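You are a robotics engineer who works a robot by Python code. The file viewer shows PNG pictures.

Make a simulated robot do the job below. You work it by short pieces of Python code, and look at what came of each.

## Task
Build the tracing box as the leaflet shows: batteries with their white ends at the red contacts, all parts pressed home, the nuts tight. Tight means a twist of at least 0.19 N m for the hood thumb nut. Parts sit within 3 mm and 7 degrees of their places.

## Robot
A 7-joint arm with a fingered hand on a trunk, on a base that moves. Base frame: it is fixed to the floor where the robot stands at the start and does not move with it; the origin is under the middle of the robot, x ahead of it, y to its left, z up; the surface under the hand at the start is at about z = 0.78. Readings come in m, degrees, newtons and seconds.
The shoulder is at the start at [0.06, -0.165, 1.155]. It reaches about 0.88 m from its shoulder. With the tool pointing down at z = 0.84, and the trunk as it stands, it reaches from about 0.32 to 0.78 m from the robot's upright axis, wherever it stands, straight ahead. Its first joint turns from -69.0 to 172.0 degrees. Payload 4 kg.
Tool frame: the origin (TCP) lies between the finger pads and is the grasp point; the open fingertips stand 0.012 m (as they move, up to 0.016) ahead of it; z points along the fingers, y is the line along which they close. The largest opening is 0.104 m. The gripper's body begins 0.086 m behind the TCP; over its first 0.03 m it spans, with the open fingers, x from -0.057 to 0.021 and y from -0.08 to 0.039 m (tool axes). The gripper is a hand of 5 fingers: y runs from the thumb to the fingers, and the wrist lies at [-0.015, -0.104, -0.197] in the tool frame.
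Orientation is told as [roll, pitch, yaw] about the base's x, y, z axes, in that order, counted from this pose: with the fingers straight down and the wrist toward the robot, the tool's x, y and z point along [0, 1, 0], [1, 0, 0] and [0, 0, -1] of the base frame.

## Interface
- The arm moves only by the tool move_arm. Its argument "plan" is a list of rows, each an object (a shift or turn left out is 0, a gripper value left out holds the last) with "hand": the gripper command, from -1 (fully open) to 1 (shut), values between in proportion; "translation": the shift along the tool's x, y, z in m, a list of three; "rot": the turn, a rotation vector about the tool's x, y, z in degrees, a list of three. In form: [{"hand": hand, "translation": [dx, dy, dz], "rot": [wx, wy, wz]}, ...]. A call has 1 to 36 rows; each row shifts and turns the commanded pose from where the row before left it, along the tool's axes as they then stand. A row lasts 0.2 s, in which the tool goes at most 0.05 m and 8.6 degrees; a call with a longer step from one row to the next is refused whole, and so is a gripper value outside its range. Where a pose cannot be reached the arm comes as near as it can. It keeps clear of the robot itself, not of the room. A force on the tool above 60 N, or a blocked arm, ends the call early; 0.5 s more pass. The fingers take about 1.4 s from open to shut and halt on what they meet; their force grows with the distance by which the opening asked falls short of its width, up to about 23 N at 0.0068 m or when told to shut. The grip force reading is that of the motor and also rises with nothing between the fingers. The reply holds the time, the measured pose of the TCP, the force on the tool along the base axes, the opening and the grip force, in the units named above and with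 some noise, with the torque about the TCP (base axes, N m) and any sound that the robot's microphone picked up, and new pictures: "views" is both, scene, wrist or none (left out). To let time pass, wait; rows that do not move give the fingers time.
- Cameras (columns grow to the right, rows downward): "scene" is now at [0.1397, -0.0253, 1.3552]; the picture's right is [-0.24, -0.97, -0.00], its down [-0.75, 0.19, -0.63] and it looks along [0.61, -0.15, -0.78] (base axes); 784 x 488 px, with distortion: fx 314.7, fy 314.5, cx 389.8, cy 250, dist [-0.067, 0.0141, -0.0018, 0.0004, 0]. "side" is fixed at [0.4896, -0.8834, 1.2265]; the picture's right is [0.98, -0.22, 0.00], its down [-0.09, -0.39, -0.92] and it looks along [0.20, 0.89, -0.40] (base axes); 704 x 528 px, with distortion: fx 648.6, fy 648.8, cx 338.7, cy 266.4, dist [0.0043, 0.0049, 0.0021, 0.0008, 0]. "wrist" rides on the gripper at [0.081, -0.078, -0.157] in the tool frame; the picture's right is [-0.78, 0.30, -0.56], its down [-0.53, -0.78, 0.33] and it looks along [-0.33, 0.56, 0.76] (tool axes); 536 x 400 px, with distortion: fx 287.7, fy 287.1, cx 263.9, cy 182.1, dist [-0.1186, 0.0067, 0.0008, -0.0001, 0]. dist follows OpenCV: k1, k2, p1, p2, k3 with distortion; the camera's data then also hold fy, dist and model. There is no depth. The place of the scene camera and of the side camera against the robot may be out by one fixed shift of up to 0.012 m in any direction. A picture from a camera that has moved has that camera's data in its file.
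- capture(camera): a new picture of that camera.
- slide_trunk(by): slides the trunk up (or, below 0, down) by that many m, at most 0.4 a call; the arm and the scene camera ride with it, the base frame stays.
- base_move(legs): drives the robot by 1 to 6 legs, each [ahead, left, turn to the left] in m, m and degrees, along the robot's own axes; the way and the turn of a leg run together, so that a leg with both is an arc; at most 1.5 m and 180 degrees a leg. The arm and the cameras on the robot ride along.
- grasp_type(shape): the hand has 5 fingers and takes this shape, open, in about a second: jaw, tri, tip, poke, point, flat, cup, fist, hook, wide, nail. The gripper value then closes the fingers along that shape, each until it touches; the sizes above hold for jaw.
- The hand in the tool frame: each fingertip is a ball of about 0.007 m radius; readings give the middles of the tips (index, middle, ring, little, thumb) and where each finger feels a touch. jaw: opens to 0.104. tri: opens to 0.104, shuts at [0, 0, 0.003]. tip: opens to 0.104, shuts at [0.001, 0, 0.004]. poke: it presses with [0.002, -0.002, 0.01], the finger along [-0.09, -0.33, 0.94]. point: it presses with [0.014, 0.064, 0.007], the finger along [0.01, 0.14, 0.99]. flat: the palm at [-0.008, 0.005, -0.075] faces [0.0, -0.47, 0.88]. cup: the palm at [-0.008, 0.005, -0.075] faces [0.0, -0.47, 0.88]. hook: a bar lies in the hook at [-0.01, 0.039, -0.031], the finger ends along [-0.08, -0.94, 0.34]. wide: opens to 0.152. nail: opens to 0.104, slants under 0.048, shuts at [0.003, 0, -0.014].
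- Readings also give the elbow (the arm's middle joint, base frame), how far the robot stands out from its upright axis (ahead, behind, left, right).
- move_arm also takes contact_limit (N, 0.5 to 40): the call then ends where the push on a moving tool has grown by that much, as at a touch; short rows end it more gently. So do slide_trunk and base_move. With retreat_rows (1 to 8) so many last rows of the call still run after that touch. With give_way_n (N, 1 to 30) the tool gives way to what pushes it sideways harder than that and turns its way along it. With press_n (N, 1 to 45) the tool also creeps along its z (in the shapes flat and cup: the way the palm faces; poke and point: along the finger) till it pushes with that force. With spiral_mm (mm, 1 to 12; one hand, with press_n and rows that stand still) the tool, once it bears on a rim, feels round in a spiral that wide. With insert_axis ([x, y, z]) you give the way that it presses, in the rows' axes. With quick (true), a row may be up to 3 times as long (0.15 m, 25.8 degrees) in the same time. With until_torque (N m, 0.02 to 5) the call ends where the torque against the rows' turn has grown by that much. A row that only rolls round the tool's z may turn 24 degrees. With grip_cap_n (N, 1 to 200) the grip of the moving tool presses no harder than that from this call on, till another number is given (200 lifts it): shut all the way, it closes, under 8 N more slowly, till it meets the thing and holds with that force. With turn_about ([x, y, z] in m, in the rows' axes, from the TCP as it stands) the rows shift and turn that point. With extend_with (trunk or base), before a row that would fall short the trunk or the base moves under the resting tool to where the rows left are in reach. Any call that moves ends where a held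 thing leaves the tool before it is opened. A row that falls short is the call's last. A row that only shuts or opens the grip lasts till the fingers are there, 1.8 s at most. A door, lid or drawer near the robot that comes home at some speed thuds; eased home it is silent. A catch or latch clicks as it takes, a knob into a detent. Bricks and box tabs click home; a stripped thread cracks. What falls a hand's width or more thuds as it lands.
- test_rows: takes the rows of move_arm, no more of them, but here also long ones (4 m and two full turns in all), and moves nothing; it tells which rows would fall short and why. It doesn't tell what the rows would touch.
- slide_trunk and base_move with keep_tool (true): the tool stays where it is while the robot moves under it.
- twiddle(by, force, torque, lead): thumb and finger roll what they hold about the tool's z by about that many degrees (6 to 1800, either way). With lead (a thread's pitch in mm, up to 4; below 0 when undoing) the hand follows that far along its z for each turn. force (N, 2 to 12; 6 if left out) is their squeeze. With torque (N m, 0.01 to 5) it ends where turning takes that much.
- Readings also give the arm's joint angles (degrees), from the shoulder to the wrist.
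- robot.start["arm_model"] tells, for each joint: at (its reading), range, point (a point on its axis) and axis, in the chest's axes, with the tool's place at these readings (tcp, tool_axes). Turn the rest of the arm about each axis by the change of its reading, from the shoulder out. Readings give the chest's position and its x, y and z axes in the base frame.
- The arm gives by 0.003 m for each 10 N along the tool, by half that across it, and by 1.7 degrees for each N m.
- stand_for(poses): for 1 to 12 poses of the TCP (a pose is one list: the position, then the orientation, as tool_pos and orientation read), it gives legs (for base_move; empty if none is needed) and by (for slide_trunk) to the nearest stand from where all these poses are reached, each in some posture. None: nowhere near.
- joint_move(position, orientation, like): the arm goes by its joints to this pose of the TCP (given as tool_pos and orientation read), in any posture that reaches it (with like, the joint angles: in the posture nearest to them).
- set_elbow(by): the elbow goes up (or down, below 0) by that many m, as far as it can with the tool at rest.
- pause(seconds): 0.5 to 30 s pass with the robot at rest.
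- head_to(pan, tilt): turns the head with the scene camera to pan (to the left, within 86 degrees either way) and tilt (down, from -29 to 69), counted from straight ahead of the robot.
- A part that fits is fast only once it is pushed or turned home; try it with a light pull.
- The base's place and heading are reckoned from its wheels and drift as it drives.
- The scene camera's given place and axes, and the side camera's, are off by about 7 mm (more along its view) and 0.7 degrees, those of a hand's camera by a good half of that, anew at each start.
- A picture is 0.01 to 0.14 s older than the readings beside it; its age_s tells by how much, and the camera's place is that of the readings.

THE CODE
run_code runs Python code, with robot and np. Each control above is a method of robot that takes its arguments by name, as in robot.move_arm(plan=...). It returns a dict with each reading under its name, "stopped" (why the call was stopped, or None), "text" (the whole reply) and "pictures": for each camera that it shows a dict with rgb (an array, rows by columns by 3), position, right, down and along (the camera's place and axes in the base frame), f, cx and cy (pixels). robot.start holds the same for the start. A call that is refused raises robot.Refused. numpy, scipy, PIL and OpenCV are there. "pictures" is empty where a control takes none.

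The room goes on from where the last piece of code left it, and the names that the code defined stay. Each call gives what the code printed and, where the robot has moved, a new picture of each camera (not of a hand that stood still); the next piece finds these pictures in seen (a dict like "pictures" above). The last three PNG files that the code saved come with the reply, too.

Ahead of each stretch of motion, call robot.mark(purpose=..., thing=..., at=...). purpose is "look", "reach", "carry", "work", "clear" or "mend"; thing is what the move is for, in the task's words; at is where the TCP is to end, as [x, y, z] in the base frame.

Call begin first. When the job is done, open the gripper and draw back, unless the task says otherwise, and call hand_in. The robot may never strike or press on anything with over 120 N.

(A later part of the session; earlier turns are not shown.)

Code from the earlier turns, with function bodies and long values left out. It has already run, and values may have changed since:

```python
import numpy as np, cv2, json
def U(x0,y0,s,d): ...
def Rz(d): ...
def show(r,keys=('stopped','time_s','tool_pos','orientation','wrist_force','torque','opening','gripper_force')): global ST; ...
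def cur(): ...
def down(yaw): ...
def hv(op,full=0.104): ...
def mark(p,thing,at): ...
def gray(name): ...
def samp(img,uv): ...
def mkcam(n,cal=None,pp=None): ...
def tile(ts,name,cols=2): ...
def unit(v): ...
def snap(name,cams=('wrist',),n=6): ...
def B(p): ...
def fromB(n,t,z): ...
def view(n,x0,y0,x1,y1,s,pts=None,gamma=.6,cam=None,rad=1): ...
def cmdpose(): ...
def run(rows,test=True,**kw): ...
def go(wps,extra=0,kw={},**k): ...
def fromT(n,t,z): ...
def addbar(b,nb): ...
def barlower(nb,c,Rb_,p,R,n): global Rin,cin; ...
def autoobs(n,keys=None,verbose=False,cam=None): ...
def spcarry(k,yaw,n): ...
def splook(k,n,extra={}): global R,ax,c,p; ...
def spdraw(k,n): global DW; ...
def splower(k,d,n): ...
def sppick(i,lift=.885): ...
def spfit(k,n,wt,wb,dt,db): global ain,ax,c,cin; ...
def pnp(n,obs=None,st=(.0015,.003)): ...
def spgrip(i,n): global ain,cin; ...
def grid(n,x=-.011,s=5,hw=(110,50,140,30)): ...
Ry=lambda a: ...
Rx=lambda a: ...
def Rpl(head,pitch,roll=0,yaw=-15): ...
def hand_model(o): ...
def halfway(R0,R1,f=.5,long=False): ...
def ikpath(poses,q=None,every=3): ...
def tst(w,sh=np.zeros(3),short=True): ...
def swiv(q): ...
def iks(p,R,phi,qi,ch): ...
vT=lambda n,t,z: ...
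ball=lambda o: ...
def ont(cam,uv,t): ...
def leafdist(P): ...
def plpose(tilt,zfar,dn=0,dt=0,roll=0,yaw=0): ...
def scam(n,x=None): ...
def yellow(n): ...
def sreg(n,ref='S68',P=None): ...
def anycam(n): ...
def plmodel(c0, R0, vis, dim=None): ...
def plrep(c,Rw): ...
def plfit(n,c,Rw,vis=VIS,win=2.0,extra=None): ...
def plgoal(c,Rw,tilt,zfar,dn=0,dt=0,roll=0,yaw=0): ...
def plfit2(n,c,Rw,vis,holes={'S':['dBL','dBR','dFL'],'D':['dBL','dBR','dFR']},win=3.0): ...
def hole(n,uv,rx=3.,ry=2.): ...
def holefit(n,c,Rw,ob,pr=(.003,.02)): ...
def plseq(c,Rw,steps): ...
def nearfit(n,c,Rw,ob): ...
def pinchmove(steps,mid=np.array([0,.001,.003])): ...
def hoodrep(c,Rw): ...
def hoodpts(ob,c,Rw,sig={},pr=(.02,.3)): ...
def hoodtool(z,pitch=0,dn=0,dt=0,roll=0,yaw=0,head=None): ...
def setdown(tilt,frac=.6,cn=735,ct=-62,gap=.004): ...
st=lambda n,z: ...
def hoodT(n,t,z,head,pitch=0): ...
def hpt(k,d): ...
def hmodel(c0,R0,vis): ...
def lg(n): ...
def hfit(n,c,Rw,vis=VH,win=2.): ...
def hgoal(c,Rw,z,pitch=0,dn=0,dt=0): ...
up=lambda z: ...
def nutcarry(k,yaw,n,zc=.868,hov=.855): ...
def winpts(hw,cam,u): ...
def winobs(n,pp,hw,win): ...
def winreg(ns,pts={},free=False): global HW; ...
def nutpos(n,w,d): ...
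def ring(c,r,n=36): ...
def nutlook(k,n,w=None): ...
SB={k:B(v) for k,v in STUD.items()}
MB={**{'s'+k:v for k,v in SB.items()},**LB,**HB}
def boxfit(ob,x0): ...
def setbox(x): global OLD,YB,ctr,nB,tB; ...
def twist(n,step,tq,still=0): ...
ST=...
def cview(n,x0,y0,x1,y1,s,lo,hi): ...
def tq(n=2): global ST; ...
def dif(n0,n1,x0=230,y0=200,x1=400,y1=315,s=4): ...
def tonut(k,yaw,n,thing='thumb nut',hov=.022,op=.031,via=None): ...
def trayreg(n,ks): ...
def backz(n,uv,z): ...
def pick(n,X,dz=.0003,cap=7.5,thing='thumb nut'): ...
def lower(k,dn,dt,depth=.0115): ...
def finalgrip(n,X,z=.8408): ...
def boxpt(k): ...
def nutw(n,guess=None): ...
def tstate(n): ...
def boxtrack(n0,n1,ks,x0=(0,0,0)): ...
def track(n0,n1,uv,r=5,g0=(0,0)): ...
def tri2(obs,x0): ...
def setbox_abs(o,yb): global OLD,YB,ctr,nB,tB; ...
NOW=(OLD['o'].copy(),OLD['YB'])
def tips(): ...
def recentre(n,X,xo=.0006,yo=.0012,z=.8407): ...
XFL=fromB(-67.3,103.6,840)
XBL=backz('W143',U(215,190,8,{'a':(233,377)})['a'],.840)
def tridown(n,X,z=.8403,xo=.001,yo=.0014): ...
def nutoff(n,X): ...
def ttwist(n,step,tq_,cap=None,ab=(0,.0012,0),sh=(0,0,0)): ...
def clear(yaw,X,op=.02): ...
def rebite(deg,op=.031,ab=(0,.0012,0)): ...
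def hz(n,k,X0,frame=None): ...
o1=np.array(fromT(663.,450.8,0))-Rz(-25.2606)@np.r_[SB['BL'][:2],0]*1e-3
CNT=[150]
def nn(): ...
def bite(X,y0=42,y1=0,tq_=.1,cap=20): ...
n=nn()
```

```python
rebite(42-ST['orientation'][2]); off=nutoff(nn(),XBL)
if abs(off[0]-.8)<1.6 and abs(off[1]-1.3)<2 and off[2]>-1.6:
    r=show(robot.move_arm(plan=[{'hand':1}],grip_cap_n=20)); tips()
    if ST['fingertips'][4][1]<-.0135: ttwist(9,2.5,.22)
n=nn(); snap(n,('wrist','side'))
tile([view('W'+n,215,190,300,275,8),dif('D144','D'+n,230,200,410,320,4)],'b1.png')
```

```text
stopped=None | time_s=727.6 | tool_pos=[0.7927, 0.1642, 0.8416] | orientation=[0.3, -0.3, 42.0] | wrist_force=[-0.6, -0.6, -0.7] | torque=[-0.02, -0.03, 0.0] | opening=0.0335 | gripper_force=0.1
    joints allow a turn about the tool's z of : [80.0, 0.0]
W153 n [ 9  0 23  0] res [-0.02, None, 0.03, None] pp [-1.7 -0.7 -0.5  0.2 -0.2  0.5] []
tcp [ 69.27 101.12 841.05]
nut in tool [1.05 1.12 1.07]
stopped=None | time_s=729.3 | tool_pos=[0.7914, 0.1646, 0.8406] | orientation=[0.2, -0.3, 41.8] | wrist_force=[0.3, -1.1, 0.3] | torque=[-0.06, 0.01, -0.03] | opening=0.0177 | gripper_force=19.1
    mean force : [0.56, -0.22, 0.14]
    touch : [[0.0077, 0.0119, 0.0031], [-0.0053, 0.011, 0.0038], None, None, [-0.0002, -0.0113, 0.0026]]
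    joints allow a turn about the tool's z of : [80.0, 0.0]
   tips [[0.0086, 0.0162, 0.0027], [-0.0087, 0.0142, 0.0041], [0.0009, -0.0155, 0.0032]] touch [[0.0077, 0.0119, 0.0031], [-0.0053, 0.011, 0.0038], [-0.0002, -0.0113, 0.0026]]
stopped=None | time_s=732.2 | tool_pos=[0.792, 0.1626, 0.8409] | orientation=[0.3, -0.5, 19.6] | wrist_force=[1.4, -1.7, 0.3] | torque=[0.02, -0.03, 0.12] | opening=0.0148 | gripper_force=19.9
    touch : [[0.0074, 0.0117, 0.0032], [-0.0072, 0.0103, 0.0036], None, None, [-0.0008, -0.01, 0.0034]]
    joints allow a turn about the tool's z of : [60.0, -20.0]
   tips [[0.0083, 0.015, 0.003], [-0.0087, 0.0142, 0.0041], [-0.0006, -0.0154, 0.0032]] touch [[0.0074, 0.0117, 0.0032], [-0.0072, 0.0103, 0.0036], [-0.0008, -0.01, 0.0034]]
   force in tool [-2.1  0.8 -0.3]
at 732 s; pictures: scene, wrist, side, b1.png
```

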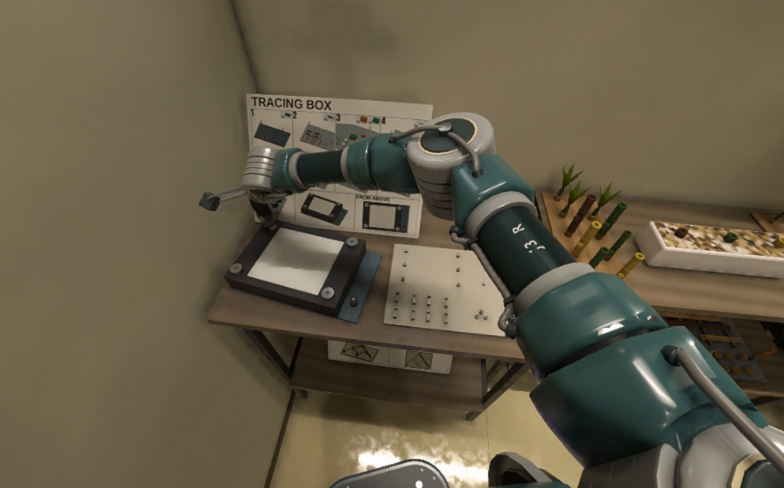

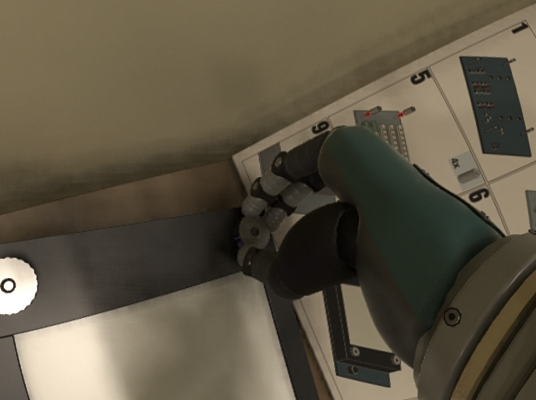

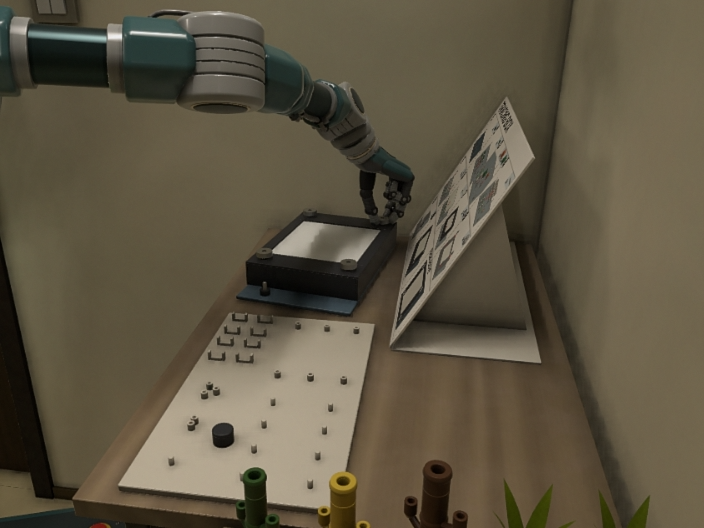

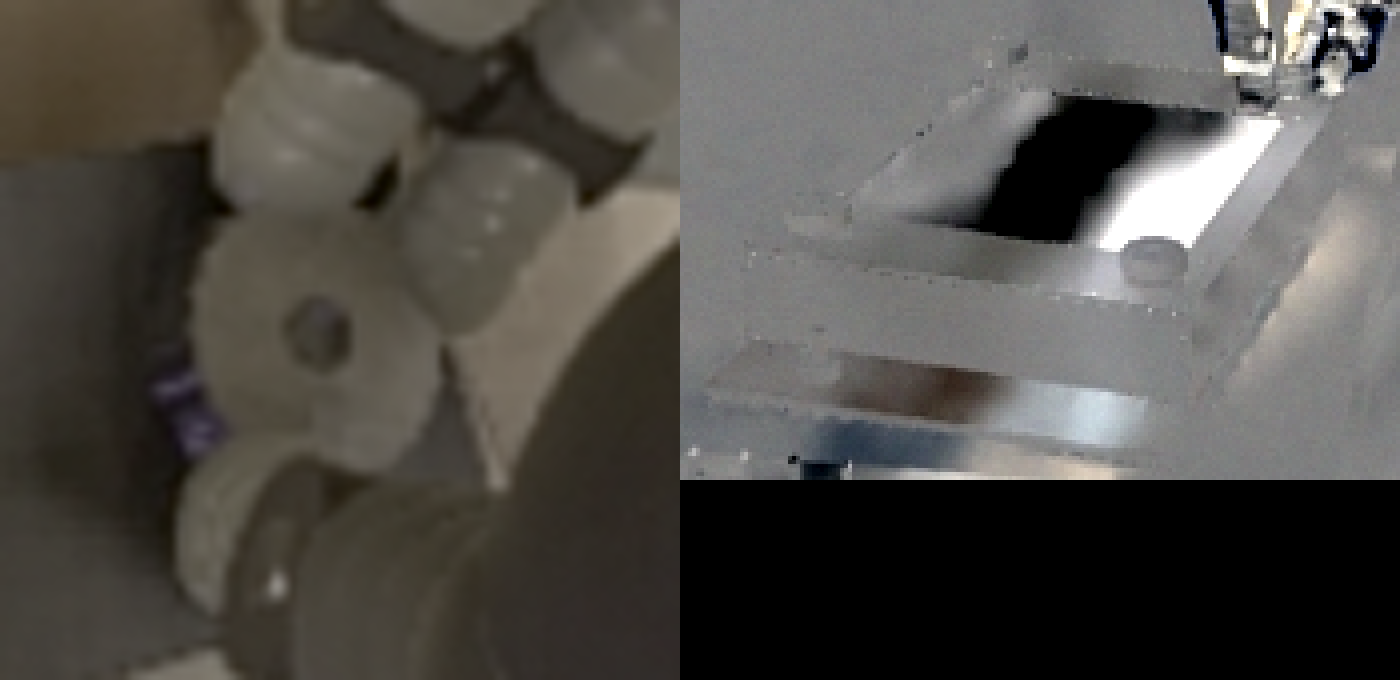

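```python
ttwist(8,2.5,.11)
n=nn(); snap(n,('wrist','side'))
tile([view('W'+n,215,190,300,275,8),dif('D144','D'+n,230,200,410,320,4)],'b1.png')
```

```text
stopped=None | time_s=734.0 | tool_pos=[0.7919, 0.1629, 0.8409] | orientation=[0.4, -0.3, -0.2] | wrist_force=[-1.2, -2.8, -0.2] | torque=[-0.02, -0.02, 0.2] | opening=0.0153 | gripper_force=20.0
    touch : [[0.0066, 0.012, 0.0026], [-0.0073, 0.0098, 0.0036], None, None, [0.0004, -0.0127, 0.0022]]
    joints allow a turn about the tool's z of : [40.0, -40.0]
   tips [[0.0083, 0.0143, 0.003], [-0.0087, 0.0142, 0.0041], [-0.0006, -0.0154, 0.0032]] touch [[0.0066, 0.012, 0.0026], [-0.0073, 0.0098, 0.0036], [0.0004, -0.0127, 0.0022]]
   force in tool [-2.8 -1.2  0.2]
at 734 s; pictures: scene, wrist, side, b1.png
```

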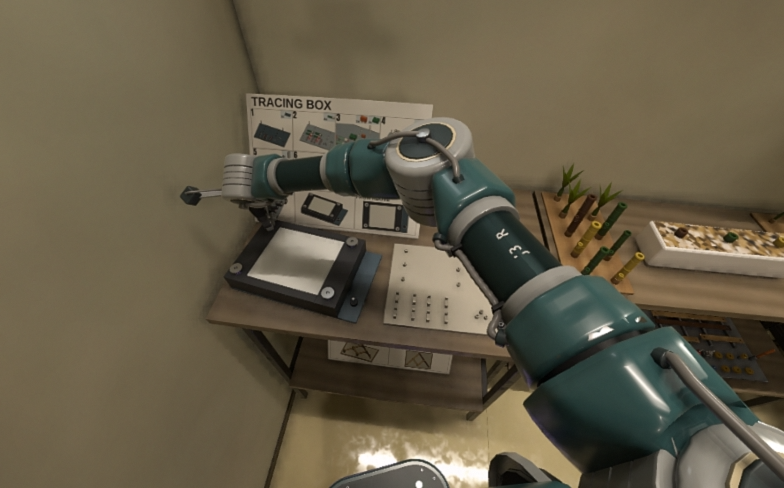

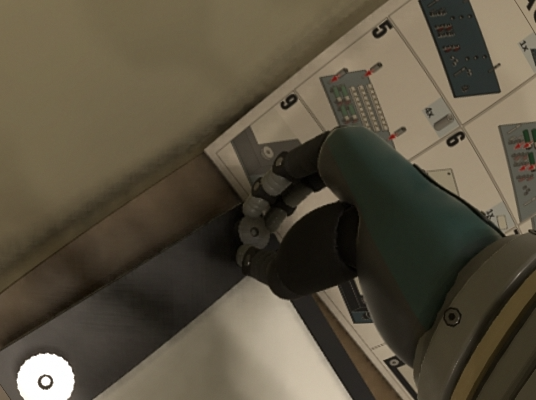

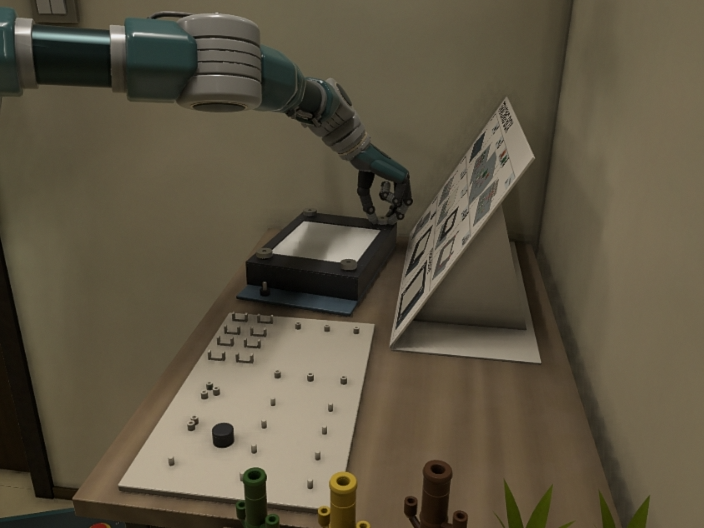

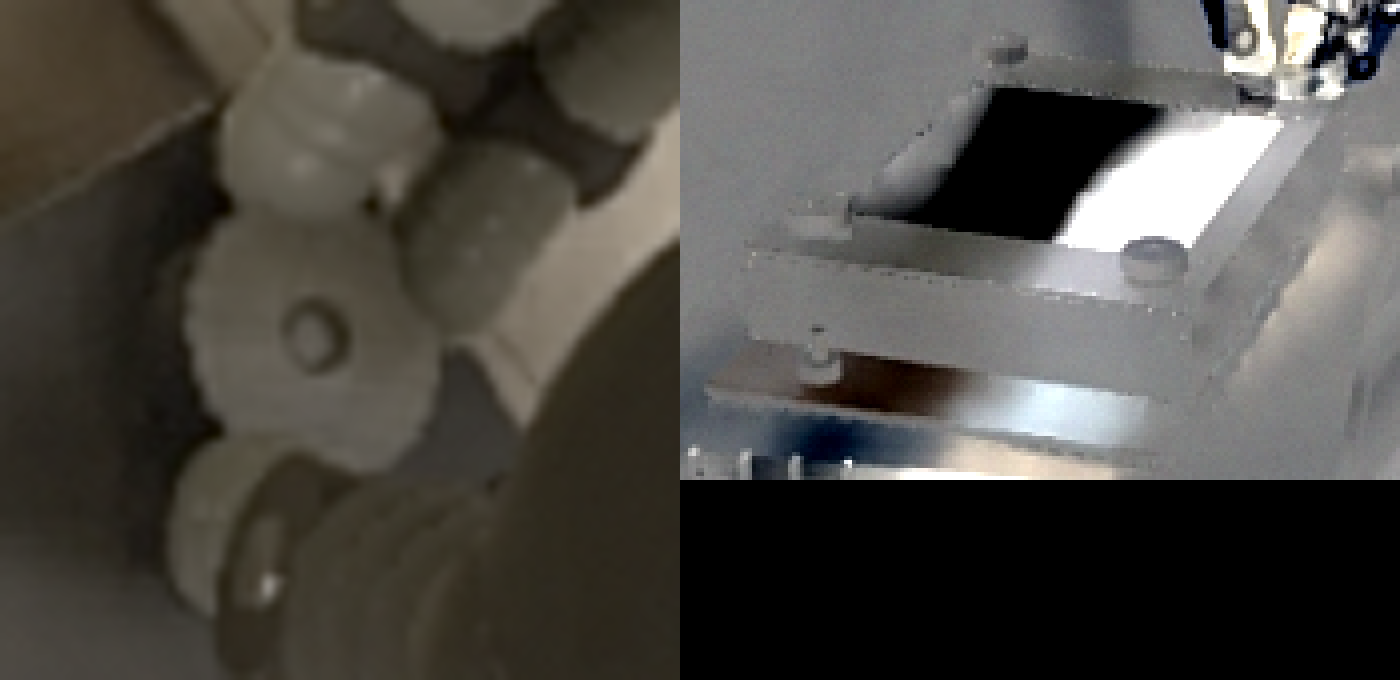

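```python
ttwist(4,1.75,.07,cap=200); tq(2); tips()
n=nn(); snap(n,('wrist','side'))
tile([view('W'+n,215,190,300,275,8),dif('D144','D'+n,230,200,410,320,4)],'b1.png')
```

```text
stopped=None | time_s=735.0 | tool_pos=[0.7915, 0.1621, 0.8409] | orientation=[0.3, -0.1, -7.2] | wrist_force=[-1.3, -4.2, -0.1] | torque=[0.01, -0.05, 0.2] | opening=0.0152 | gripper_force=23.0
    touch : [[0.0053, 0.0128, 0.0039], [-0.0073, 0.0105, 0.0036], None, None, [0.0011, -0.0117, 0.0035]]
    joints allow a turn about the tool's z of : [30.0, -50.0]
   tips [[0.0084, 0.0169, 0.0045], [-0.0092, 0.0133, 0.0037], [0.0, -0.0168, 0.0031]] touch [[0.0053, 0.0128, 0.0039], [-0.0073, 0.0105, 0.0036], [0.0011, -0.0117, 0.0035]]
   force in tool [-4.3 -0.8  0.1]
    [0.01, -0.02, 0.2] [-1.19, -4.23, 0.14] 22.9
    [0.03, -0.01, 0.21] [-0.8, -4.1, 0.07] 23.0
   tips [[0.0084, 0.0169, 0.0045], [-0.0099, 0.0129, 0.0037], [0.0, -0.0168, 0.0031]] touch [[0.0061, 0.0126, 0.0033], [-0.0073, 0.0101, 0.0035], [0.0006, -0.0112, 0.0029]]
at 736 s; pictures: scene, wrist, side, b1.png
```

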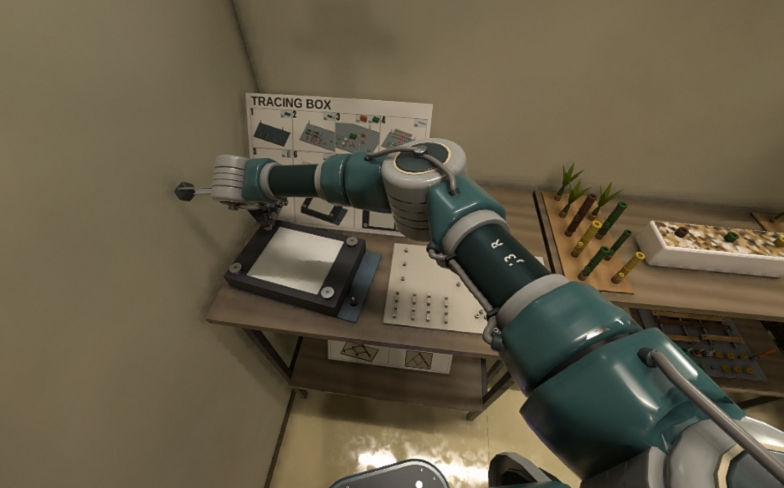

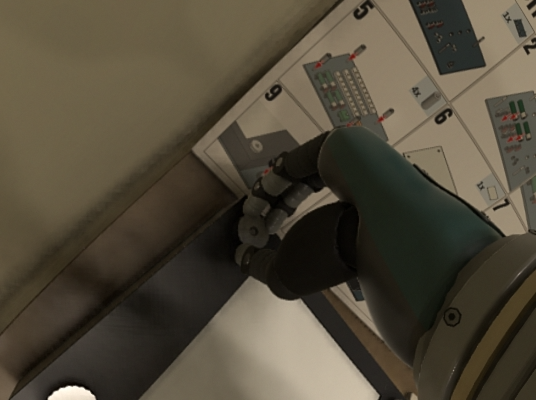

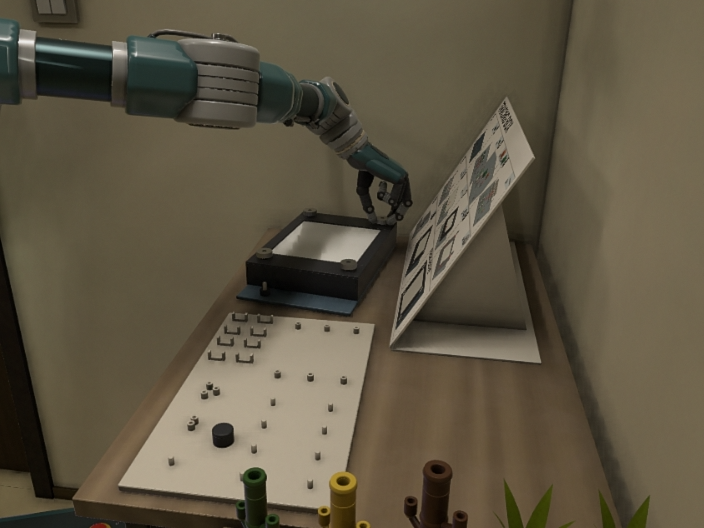

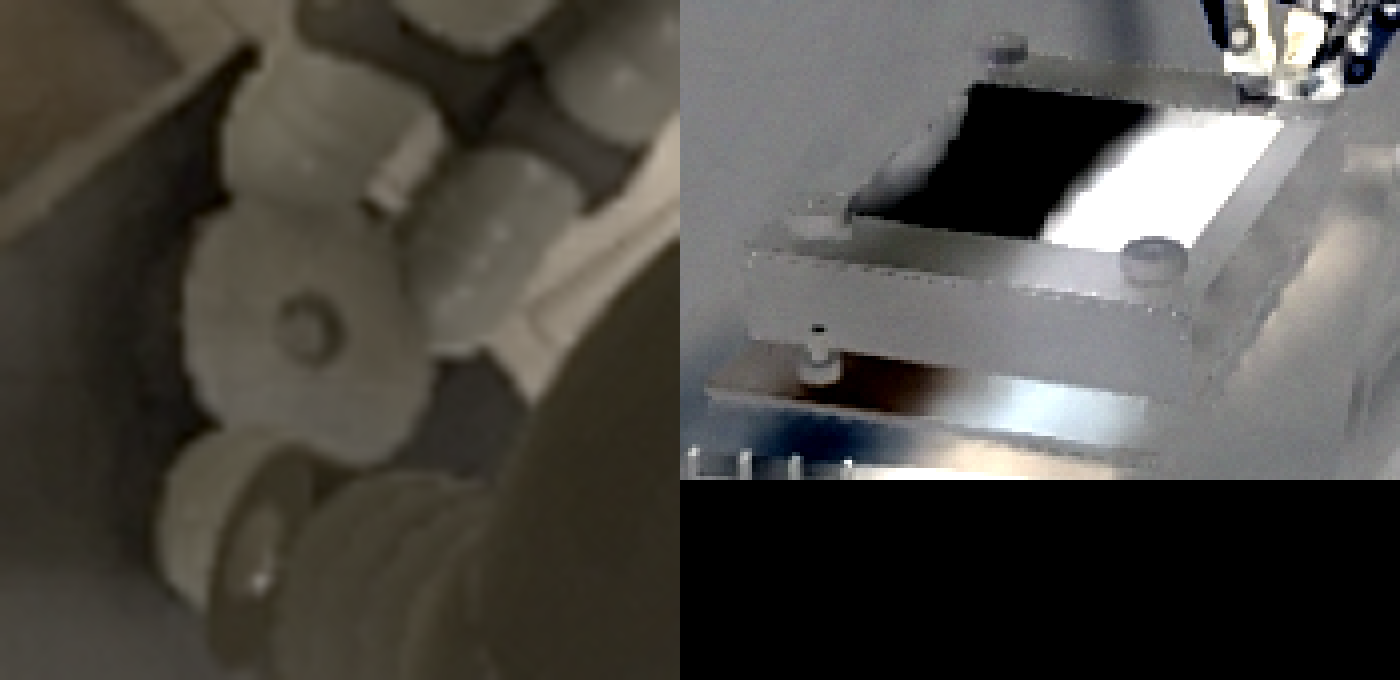

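```python
def rebite(deg,op=.031,ab=(0,.0012,0),sh=(0,0,0)):
    mark('work','thumb nut',cur()[0]); n=int(np.ceil(deg/8.3))
    rows=[{'hand':hv(op)}]+[{'rot':[0,0,-deg/n],'translation':[float(v)/n for v in sh]} for _ in range(n)]
    return show(robot.move_arm(plan=rows,turn_about=list(ab)))
def thumbrel(n):
    return view('W'+n,215,190,300,275,8)
rebite(40-ST['orientation'][2],sh=(-.0005,0,0)); off=nutoff(nn(),XBL)
if .5<off[0]<2.8 and abs(off[1]-1.3)<2 and off[2]>-1.6:
    r=show(robot.move_arm(plan=[{'hand':1}],grip_cap_n=20)); tips()
    if ST['fingertips'][4][1]<-.0135: ttwist(9,2.5,.25,cap=200)
n=nn(); snap(n,('wrist','side'))
tile([thumbrel(n),dif('D144','D'+n,230,200,410,320,4)],'b1.png')
```

```text
stopped=None | time_s=739.9 | tool_pos=[0.7918, 0.1625, 0.8406] | orientation=[0.0, -0.6, 39.6] | wrist_force=[0.3, 0.6, 0.1] | torque=[-0.01, 0.04, 0.0] | opening=0.0313 | gripper_force=0.1
    joints allow a turn about the tool's z of : [80.0, 0.0]
W157 n [10  0 22  0] res [0.03, None, 0.0, None] pp [-0.8  0.7 -0.5  0.8 -0.6  0. ] []
tcp [ 69.47 100.86 840.05]
nut in tool [1.38 1.25 0.07]
stopped=None | time_s=741.7 | tool_pos=[0.7919, 0.1628, 0.8408] | orientation=[0.0, -0.6, 39.6] | wrist_force=[2.0, 1.3, -0.8] | torque=[0.0, -0.01, -0.02] | opening=0.0192 | gripper_force=13.7
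    mean force : [0.96, 0.1, 0.11]
    touch : [[0.0076, 0.012, 0.003], [-0.0059, 0.012, 0.0035], None, None, [0.0014, -0.0111, 0.0018]]
    joints allow a turn about the tool's z of : [80.0, 0.0]
   tips [[0.0093, 0.0176, 0.0028], [-0.0091, 0.0165, 0.0044], [0.0001, -0.016, 0.0019]] touch [[0.0076, 0.012, 0.003], [-0.0059, 0.012, 0.0035], [0.0014, -0.0111, 0.0018]]
stopped=None | time_s=744.8 | tool_pos=[0.7906, 0.165, 0.8417] | orientation=[0.3, -0.5, 17.5] | wrist_force=[-1.1, 0.6, 0.2] | torque=[0.01, -0.02, 0.22] | opening=0.0155 | gripper_force=23.4
    touch : [[0.0063, 0.0118, 0.004], [-0.0068, 0.0117, 0.0042], None, None, [0.0004, -0.0102, 0.0034]]
    joints allow a turn about the tool's z of : [60.0, -20.0]
   tips [[0.0086, 0.0154, 0.0039], [-0.0101, 0.0138, 0.0039], [-0.0002, -0.0162, 0.0033]] touch [[0.0063, 0.0118, 0.004], [-0.0068, 0.0117, 0.0042], [0.0004, -0.0102, 0.0034]]
   force in tool [ 0.9 -0.9 -0.2]
at 745 s; pictures: scene, wrist, side, b1.png
```

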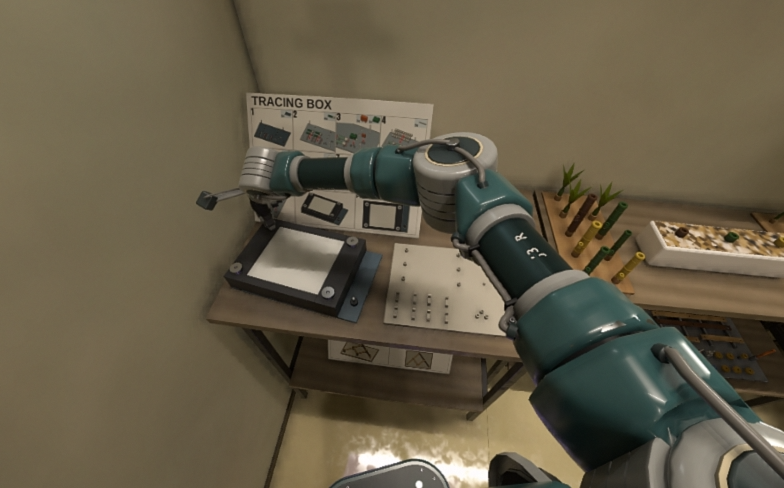

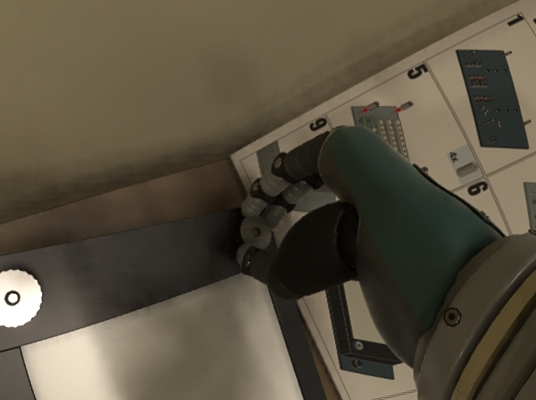

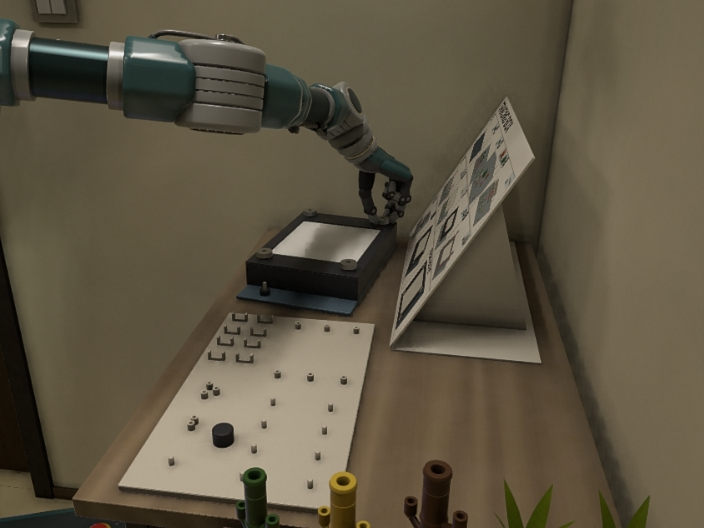

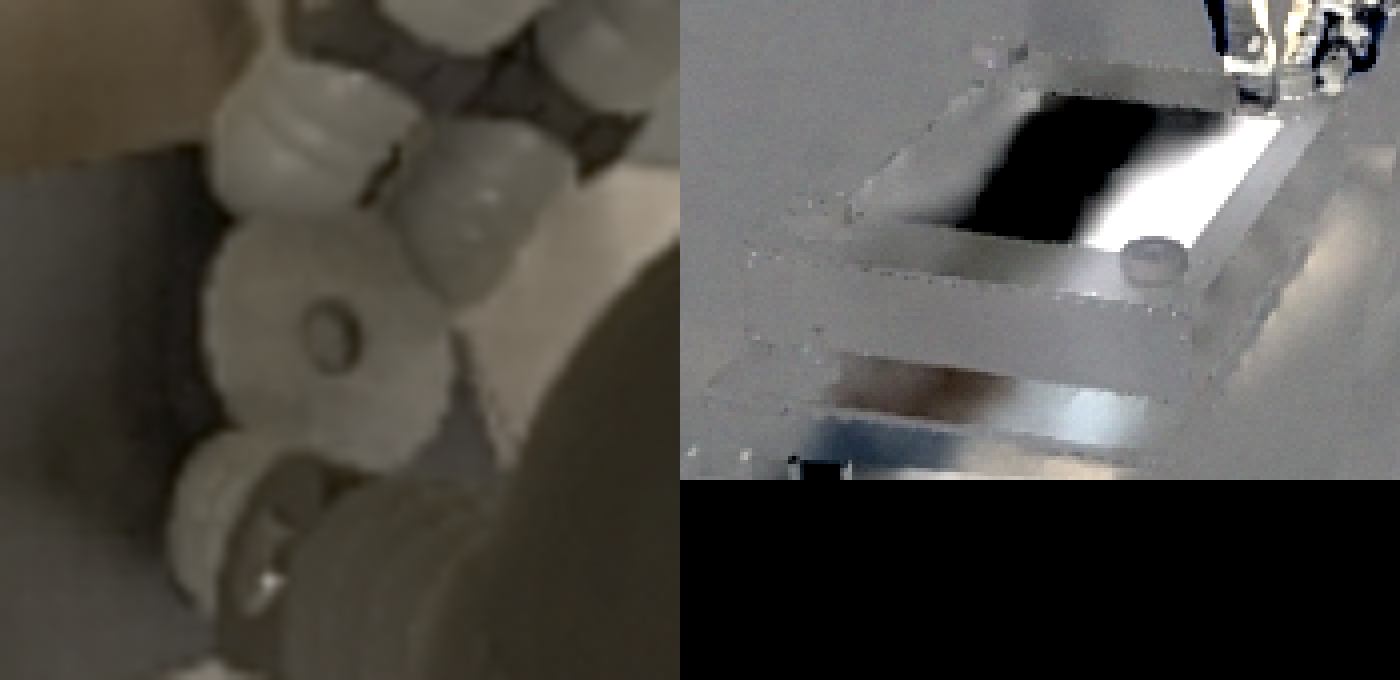

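```python
ttwist(3,2,.06,sh=(-.001,0,0)); tq(2); tips()
n=nn(); snap(n,('wrist','side'))
tile([thumbrel(n),dif('D144','D'+n,230,200,410,320,4)],'b1.png')
```

```text
stopped=None | time_s=745.9 | tool_pos=[0.7907, 0.1645, 0.8416] | orientation=[0.3, -0.2, 11.6] | wrist_force=[-0.7, 0.5, -0.4] | torque=[0.02, -0.01, 0.25] | opening=0.016 | gripper_force=23.6
    touch : [[0.007, 0.0119, 0.0032], [-0.0063, 0.01, 0.003], None, None, [0.0004, -0.0114, 0.0033]]
    joints allow a turn about the tool's z of : [50.0, -30.0]
   tips [[0.0086, 0.0154, 0.0039], [-0.0099, 0.0137, 0.003], [-0.0002, -0.0162, 0.0033]] touch [[0.007, 0.0119, 0.0032], [-0.0063, 0.01, 0.003], [0.0004, -0.0114, 0.0033]]
   force in tool [ 0.6 -0.6  0.4]
    [0.03, 0.0, 0.26] [-1.15, 0.98, -0.2] 22.9
    [0.06, -0.02, 0.2] [-0.98, 0.68, 0.29] 22.8
   tips [[0.009, 0.0161, 0.0041], [-0.0099, 0.0137, 0.003], [-0.0004, -0.016, 0.0017]] touch [[0.0071, 0.0121, 0.004], [-0.0062, 0.0106, 0.0034], [0.0006, -0.011, 0.0025]]
at 747 s; pictures: scene, wrist, side, b1.png
```

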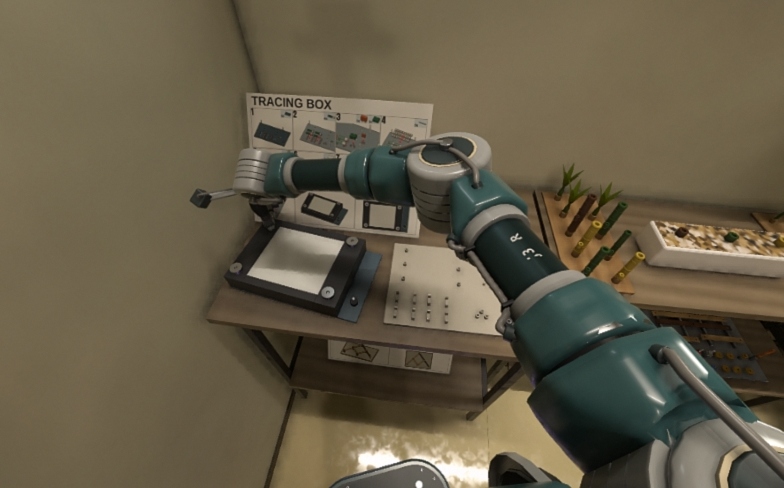

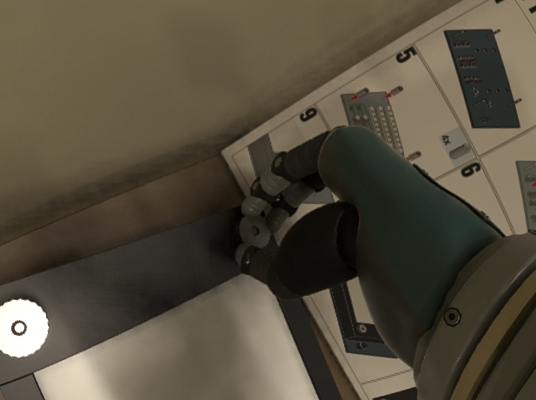

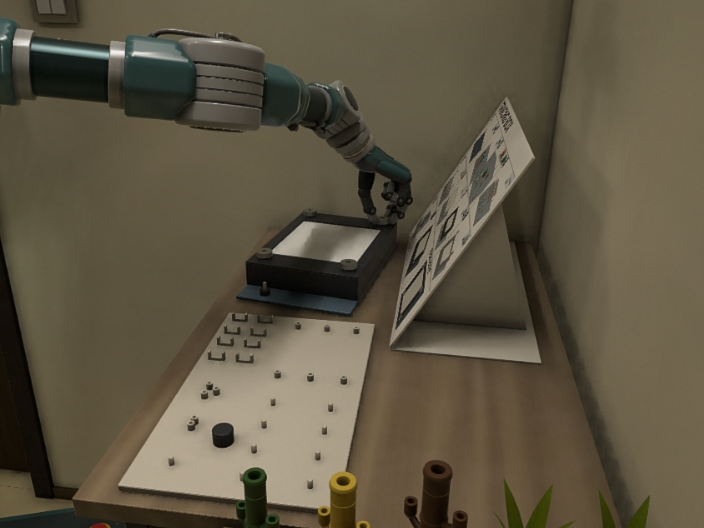

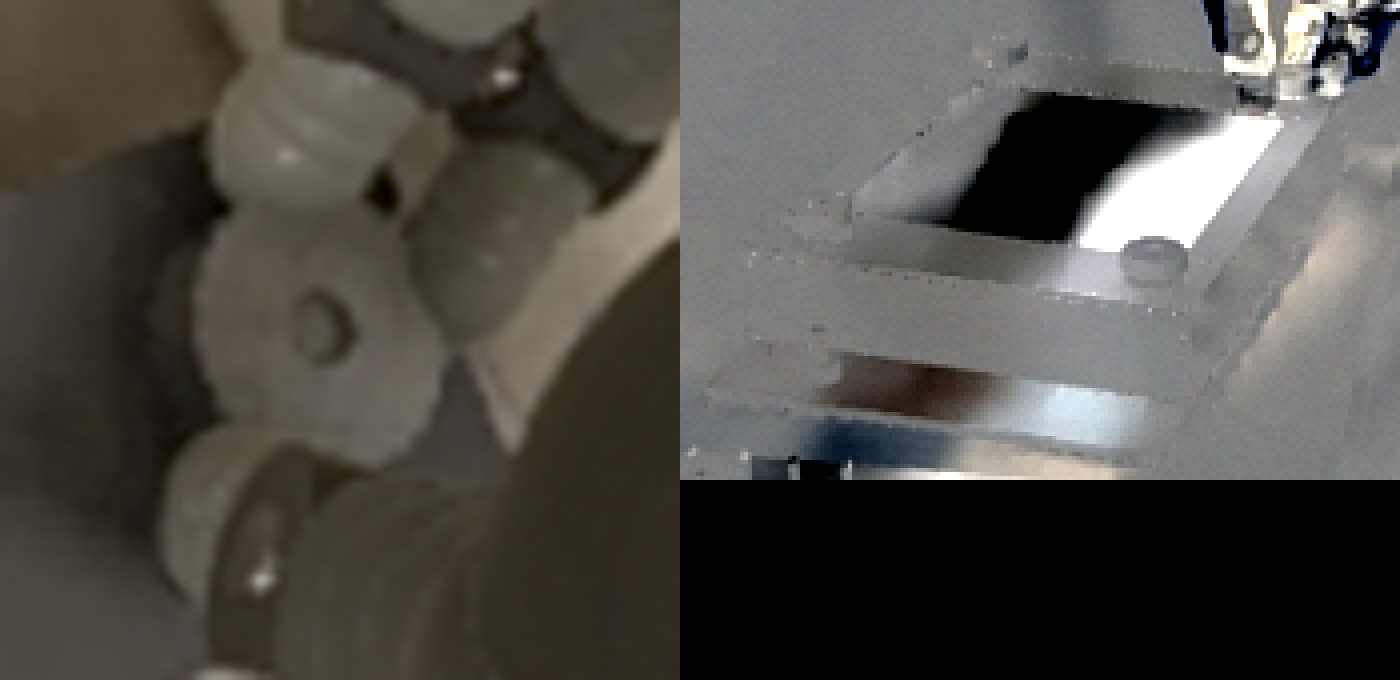

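```python
def hop(X,yaw,n,via=None,corr=(0,0),hov=.856):
    pc,Rc,_=cmdpose(); Rb=down(yaw); tg=np.r_[(X-Rb[:,1]*.0013-Rb[:,0]*.0015)[:2]+corr,hov]
    mark('clear','thumb nut',pc+[0,0,.02]); run([{'hand':hv(.032)}],test=False)
    mark('reach','thumb nut',np.r_[X[:2],.8405]); u_=unit(np.r_[(tg-pc)[:2],0])
    w=[(pc+[0,0,.018],Rc),(np.r_[(pc+u_*.025)[:2],.866],halfway(Rc,Rb,.15))]+(via or [])+[(np.r_[(tg-u_*.012)[:2],.864],Rb),(tg,Rb)]
    go(w,extra=1,blend=.02,acc=.015); tips(); return nutoff(n,X)
n=nn(); hop(XFL,52,n)
tile([view('W'+n,215,190,300,275,8,pts=ring(XFL,.0123,24)),dif('D144','D'+n,230,200,410,320,4)],'b1.png')
for y in(52,15,10,5): clear(y,XFL,.031)
```

```text
stopped=None | time_s=748.4 | tool_pos=[0.7908, 0.1636, 0.8417] | orientation=[0.4, -0.2, 11.2] | wrist_force=[-0.1, 0.1, -0.3] | torque=[0.0, -0.02, 0.0] | opening=0.033 | gripper_force=0.1
    mean force : [-0.26, 0.43, -0.58]
    joints allow a turn about the tool's z of : [50.0, -30.0]
    B [ 69.08 101.13 841.7 ] q [83.1, 2.5, -101.7, 60.2, -123.3, 53.6, -118.1] elbow [0.5074, -0.1264, 1.1168]
stopped=None | time_s=751.5 | tool_pos=[0.6742, 0.2309, 0.8557] | orientation=[0.2, 0.0, 51.9] | wrist_force=[0.1, 0.3, -0.3] | torque=[0.01, 0.0, 0.01] | opening=0.033 | gripper_force=0.1
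    joints allow a turn about the tool's z of : [100.0, -10.0]
    B [-65.55 101.61 855.7 ] q [84.5, 7.0, -101.0, 79.1, -111.3, 43.7, -149.7] elbow [0.5069, -0.1503, 1.1269]
   tips [[0.0072, 0.0228, 0.0044], [-0.009, 0.0232, 0.0039], [0.0, -0.0251, 0.0034]] touch None
W160 n [11 12 10  0] res [-0.01, 0.01, -0.04, None] pp [-0.9 -0.2 -0.5  0.1  0.2 -0.1] []
tcp [-66.25 101.01 855.23]
nut in tool [ 1.36  2.41 15.23]
52 wall iP 19 leaf l 141
15 wall cam 28 leaf rD 141
10 wall cam 18 leaf rD 141
5 wall cam 9 leaf rD 142
at 752 s; pictures: scene, wrist, side, b1.png
```

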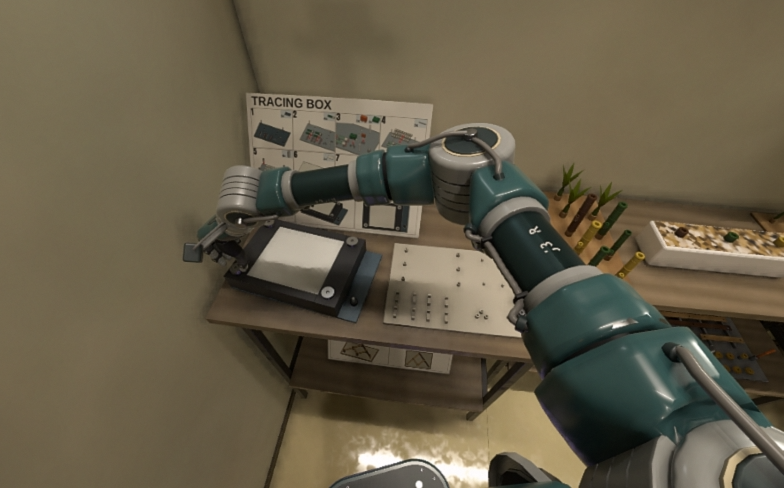

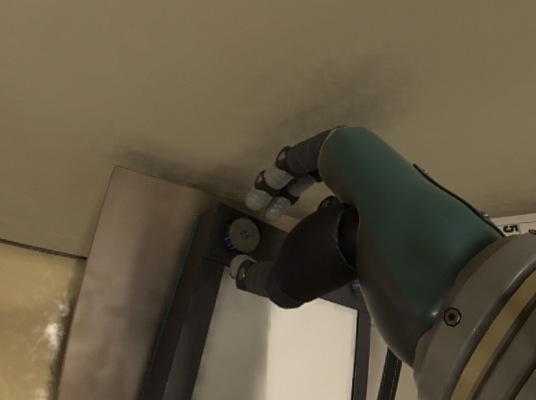

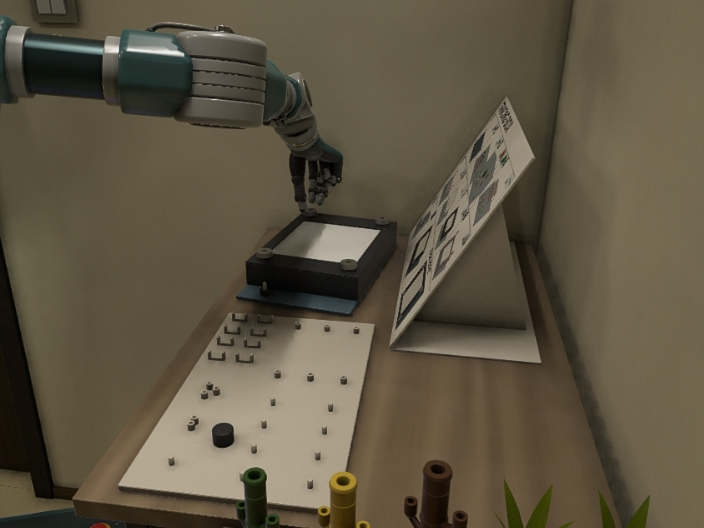

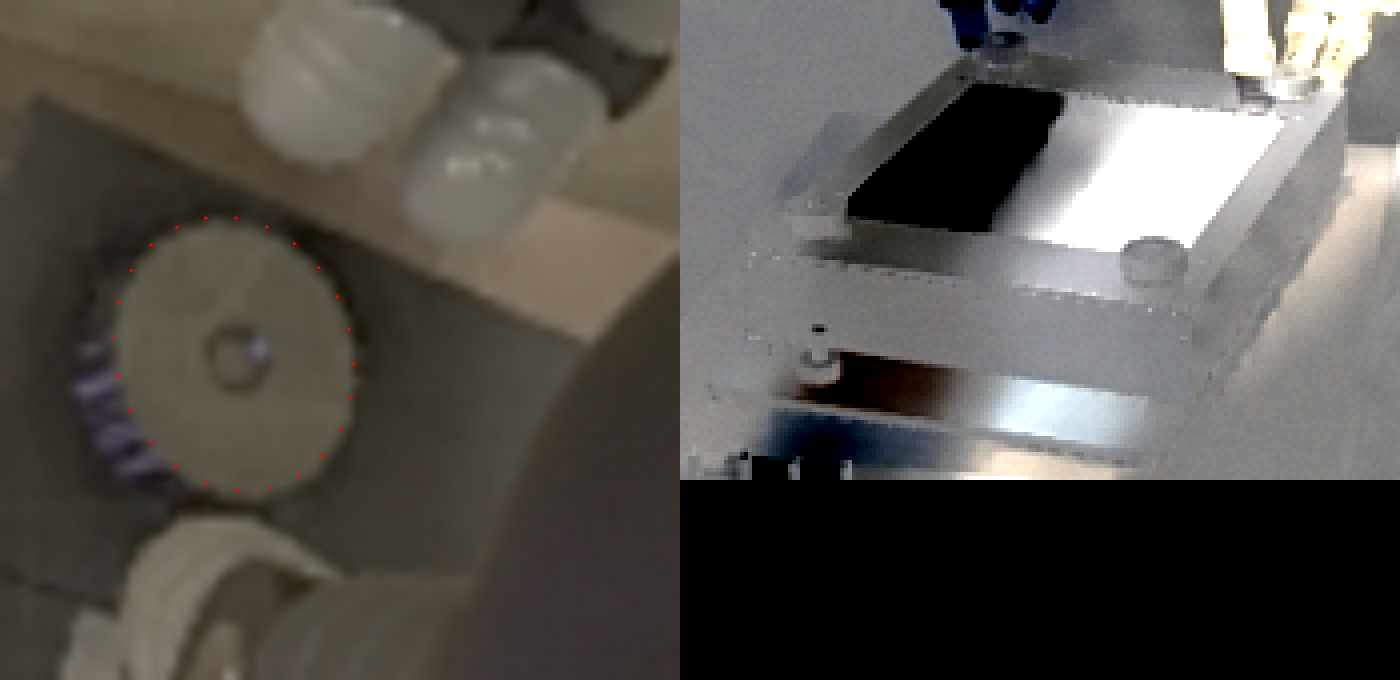

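```python
XFL=backz('W'+n,U(215,190,8,{'a':(237,359)})['a'],.840); print(B(XFL))
tridown('W'+n,XFL,xo=.0015); off=nutoff(nn(),XFL)
if not ST['stopped'] and .3<off[0]<2.8 and abs(off[1]-1.3)<2 and off[2]>-1.6:
    mark('work','thumb nut',cur()[0])
    r=show(robot.move_arm(plan=[{'hand':1}],grip_cap_n=20)); tips()
    if ST['fingertips'][4][1]<-.0135: ttwist(8,2.5,.24,cap=200)
n=nn(); snap(n,('wrist','side'))
tile([thumbrel(n),dif('D144','D'+n,230,200,410,320,4)],'b1.png')
```

```text
[-67.1 102.9 840. ]
stopped=None | time_s=752.7 | tool_pos=[0.6739, 0.2313, 0.8409] | orientation=[0.2, 0.0, 51.9] | wrist_force=[0.1, 0.6, 0.5] | torque=[0.01, -0.01, 0.01] | opening=0.033 | gripper_force=0.1
    joints allow a turn about the tool's z of : [100.0, -10.0]
    B [-66.01 101.81 840.9 ] tips [0.0072, 0.0228, 0.0044] [0.0, -0.0251, 0.0034]
W161 n [10 11 11  0] res [-0.05, -0.03, -0.02, None] pp [ 0.3 -0.7 -0.3  1.3  0.5 -2.2] []
tcp [-65.37 101.4  840.59]
nut in tool [1.93 1.23 0.6 ]
stopped=None | time_s=754.2 | tool_pos=[0.6739, 0.2317, 0.8409] | orientation=[0.2, -0.1, 51.9] | wrist_force=[0.7, 0.5, 0.0] | torque=[0.03, 0.04, -0.01] | opening=0.0177 | gripper_force=15.4
    mean force : [0.6, 0.63, 0.06]
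    touch : [[0.007, 0.0124, 0.0034], [-0.0069, 0.0109, 0.0025], None, None, [0.0012, -0.0107, 0.0015]]
    joints allow a turn about the tool's z of : [100.0, -10.0]
   tips [[0.0088, 0.0161, 0.0033], [-0.0106, 0.0144, 0.0026], [0.0002, -0.0156, 0.0019]] touch [[0.007, 0.0124, 0.0034], [-0.0069, 0.0109, 0.0025], [0.0012, -0.0107, 0.0015]]
stopped=None | time_s=756.5 | tool_pos=[0.6744, 0.232, 0.8408] | orientation=[0.3, 0.2, 32.1] | wrist_force=[1.3, -0.3, 0.3] | torque=[0.0, -0.07, 0.19] | opening=0.0144 | gripper_force=22.4
    touch : [[0.007, 0.0107, 0.0036], [-0.0058, 0.0108, 0.0045], None, None, [-0.0011, -0.0122, 0.0028]]
    joints allow a turn about the tool's z of : [80.0, -30.0]
   tips [[0.0079, 0.0152, 0.0042], [-0.0081, 0.0139, 0.0043], [-0.0023, -0.0155, 0.0021]] touch [[0.007, 0.0107, 0.0036], [-0.0058, 0.0108, 0.0045], [-0.0011, -0.0122, 0.0028]]
   force in tool [-0.9  0.9 -0.3]
at 757 s; pictures: scene, wrist, side, b1.png
```

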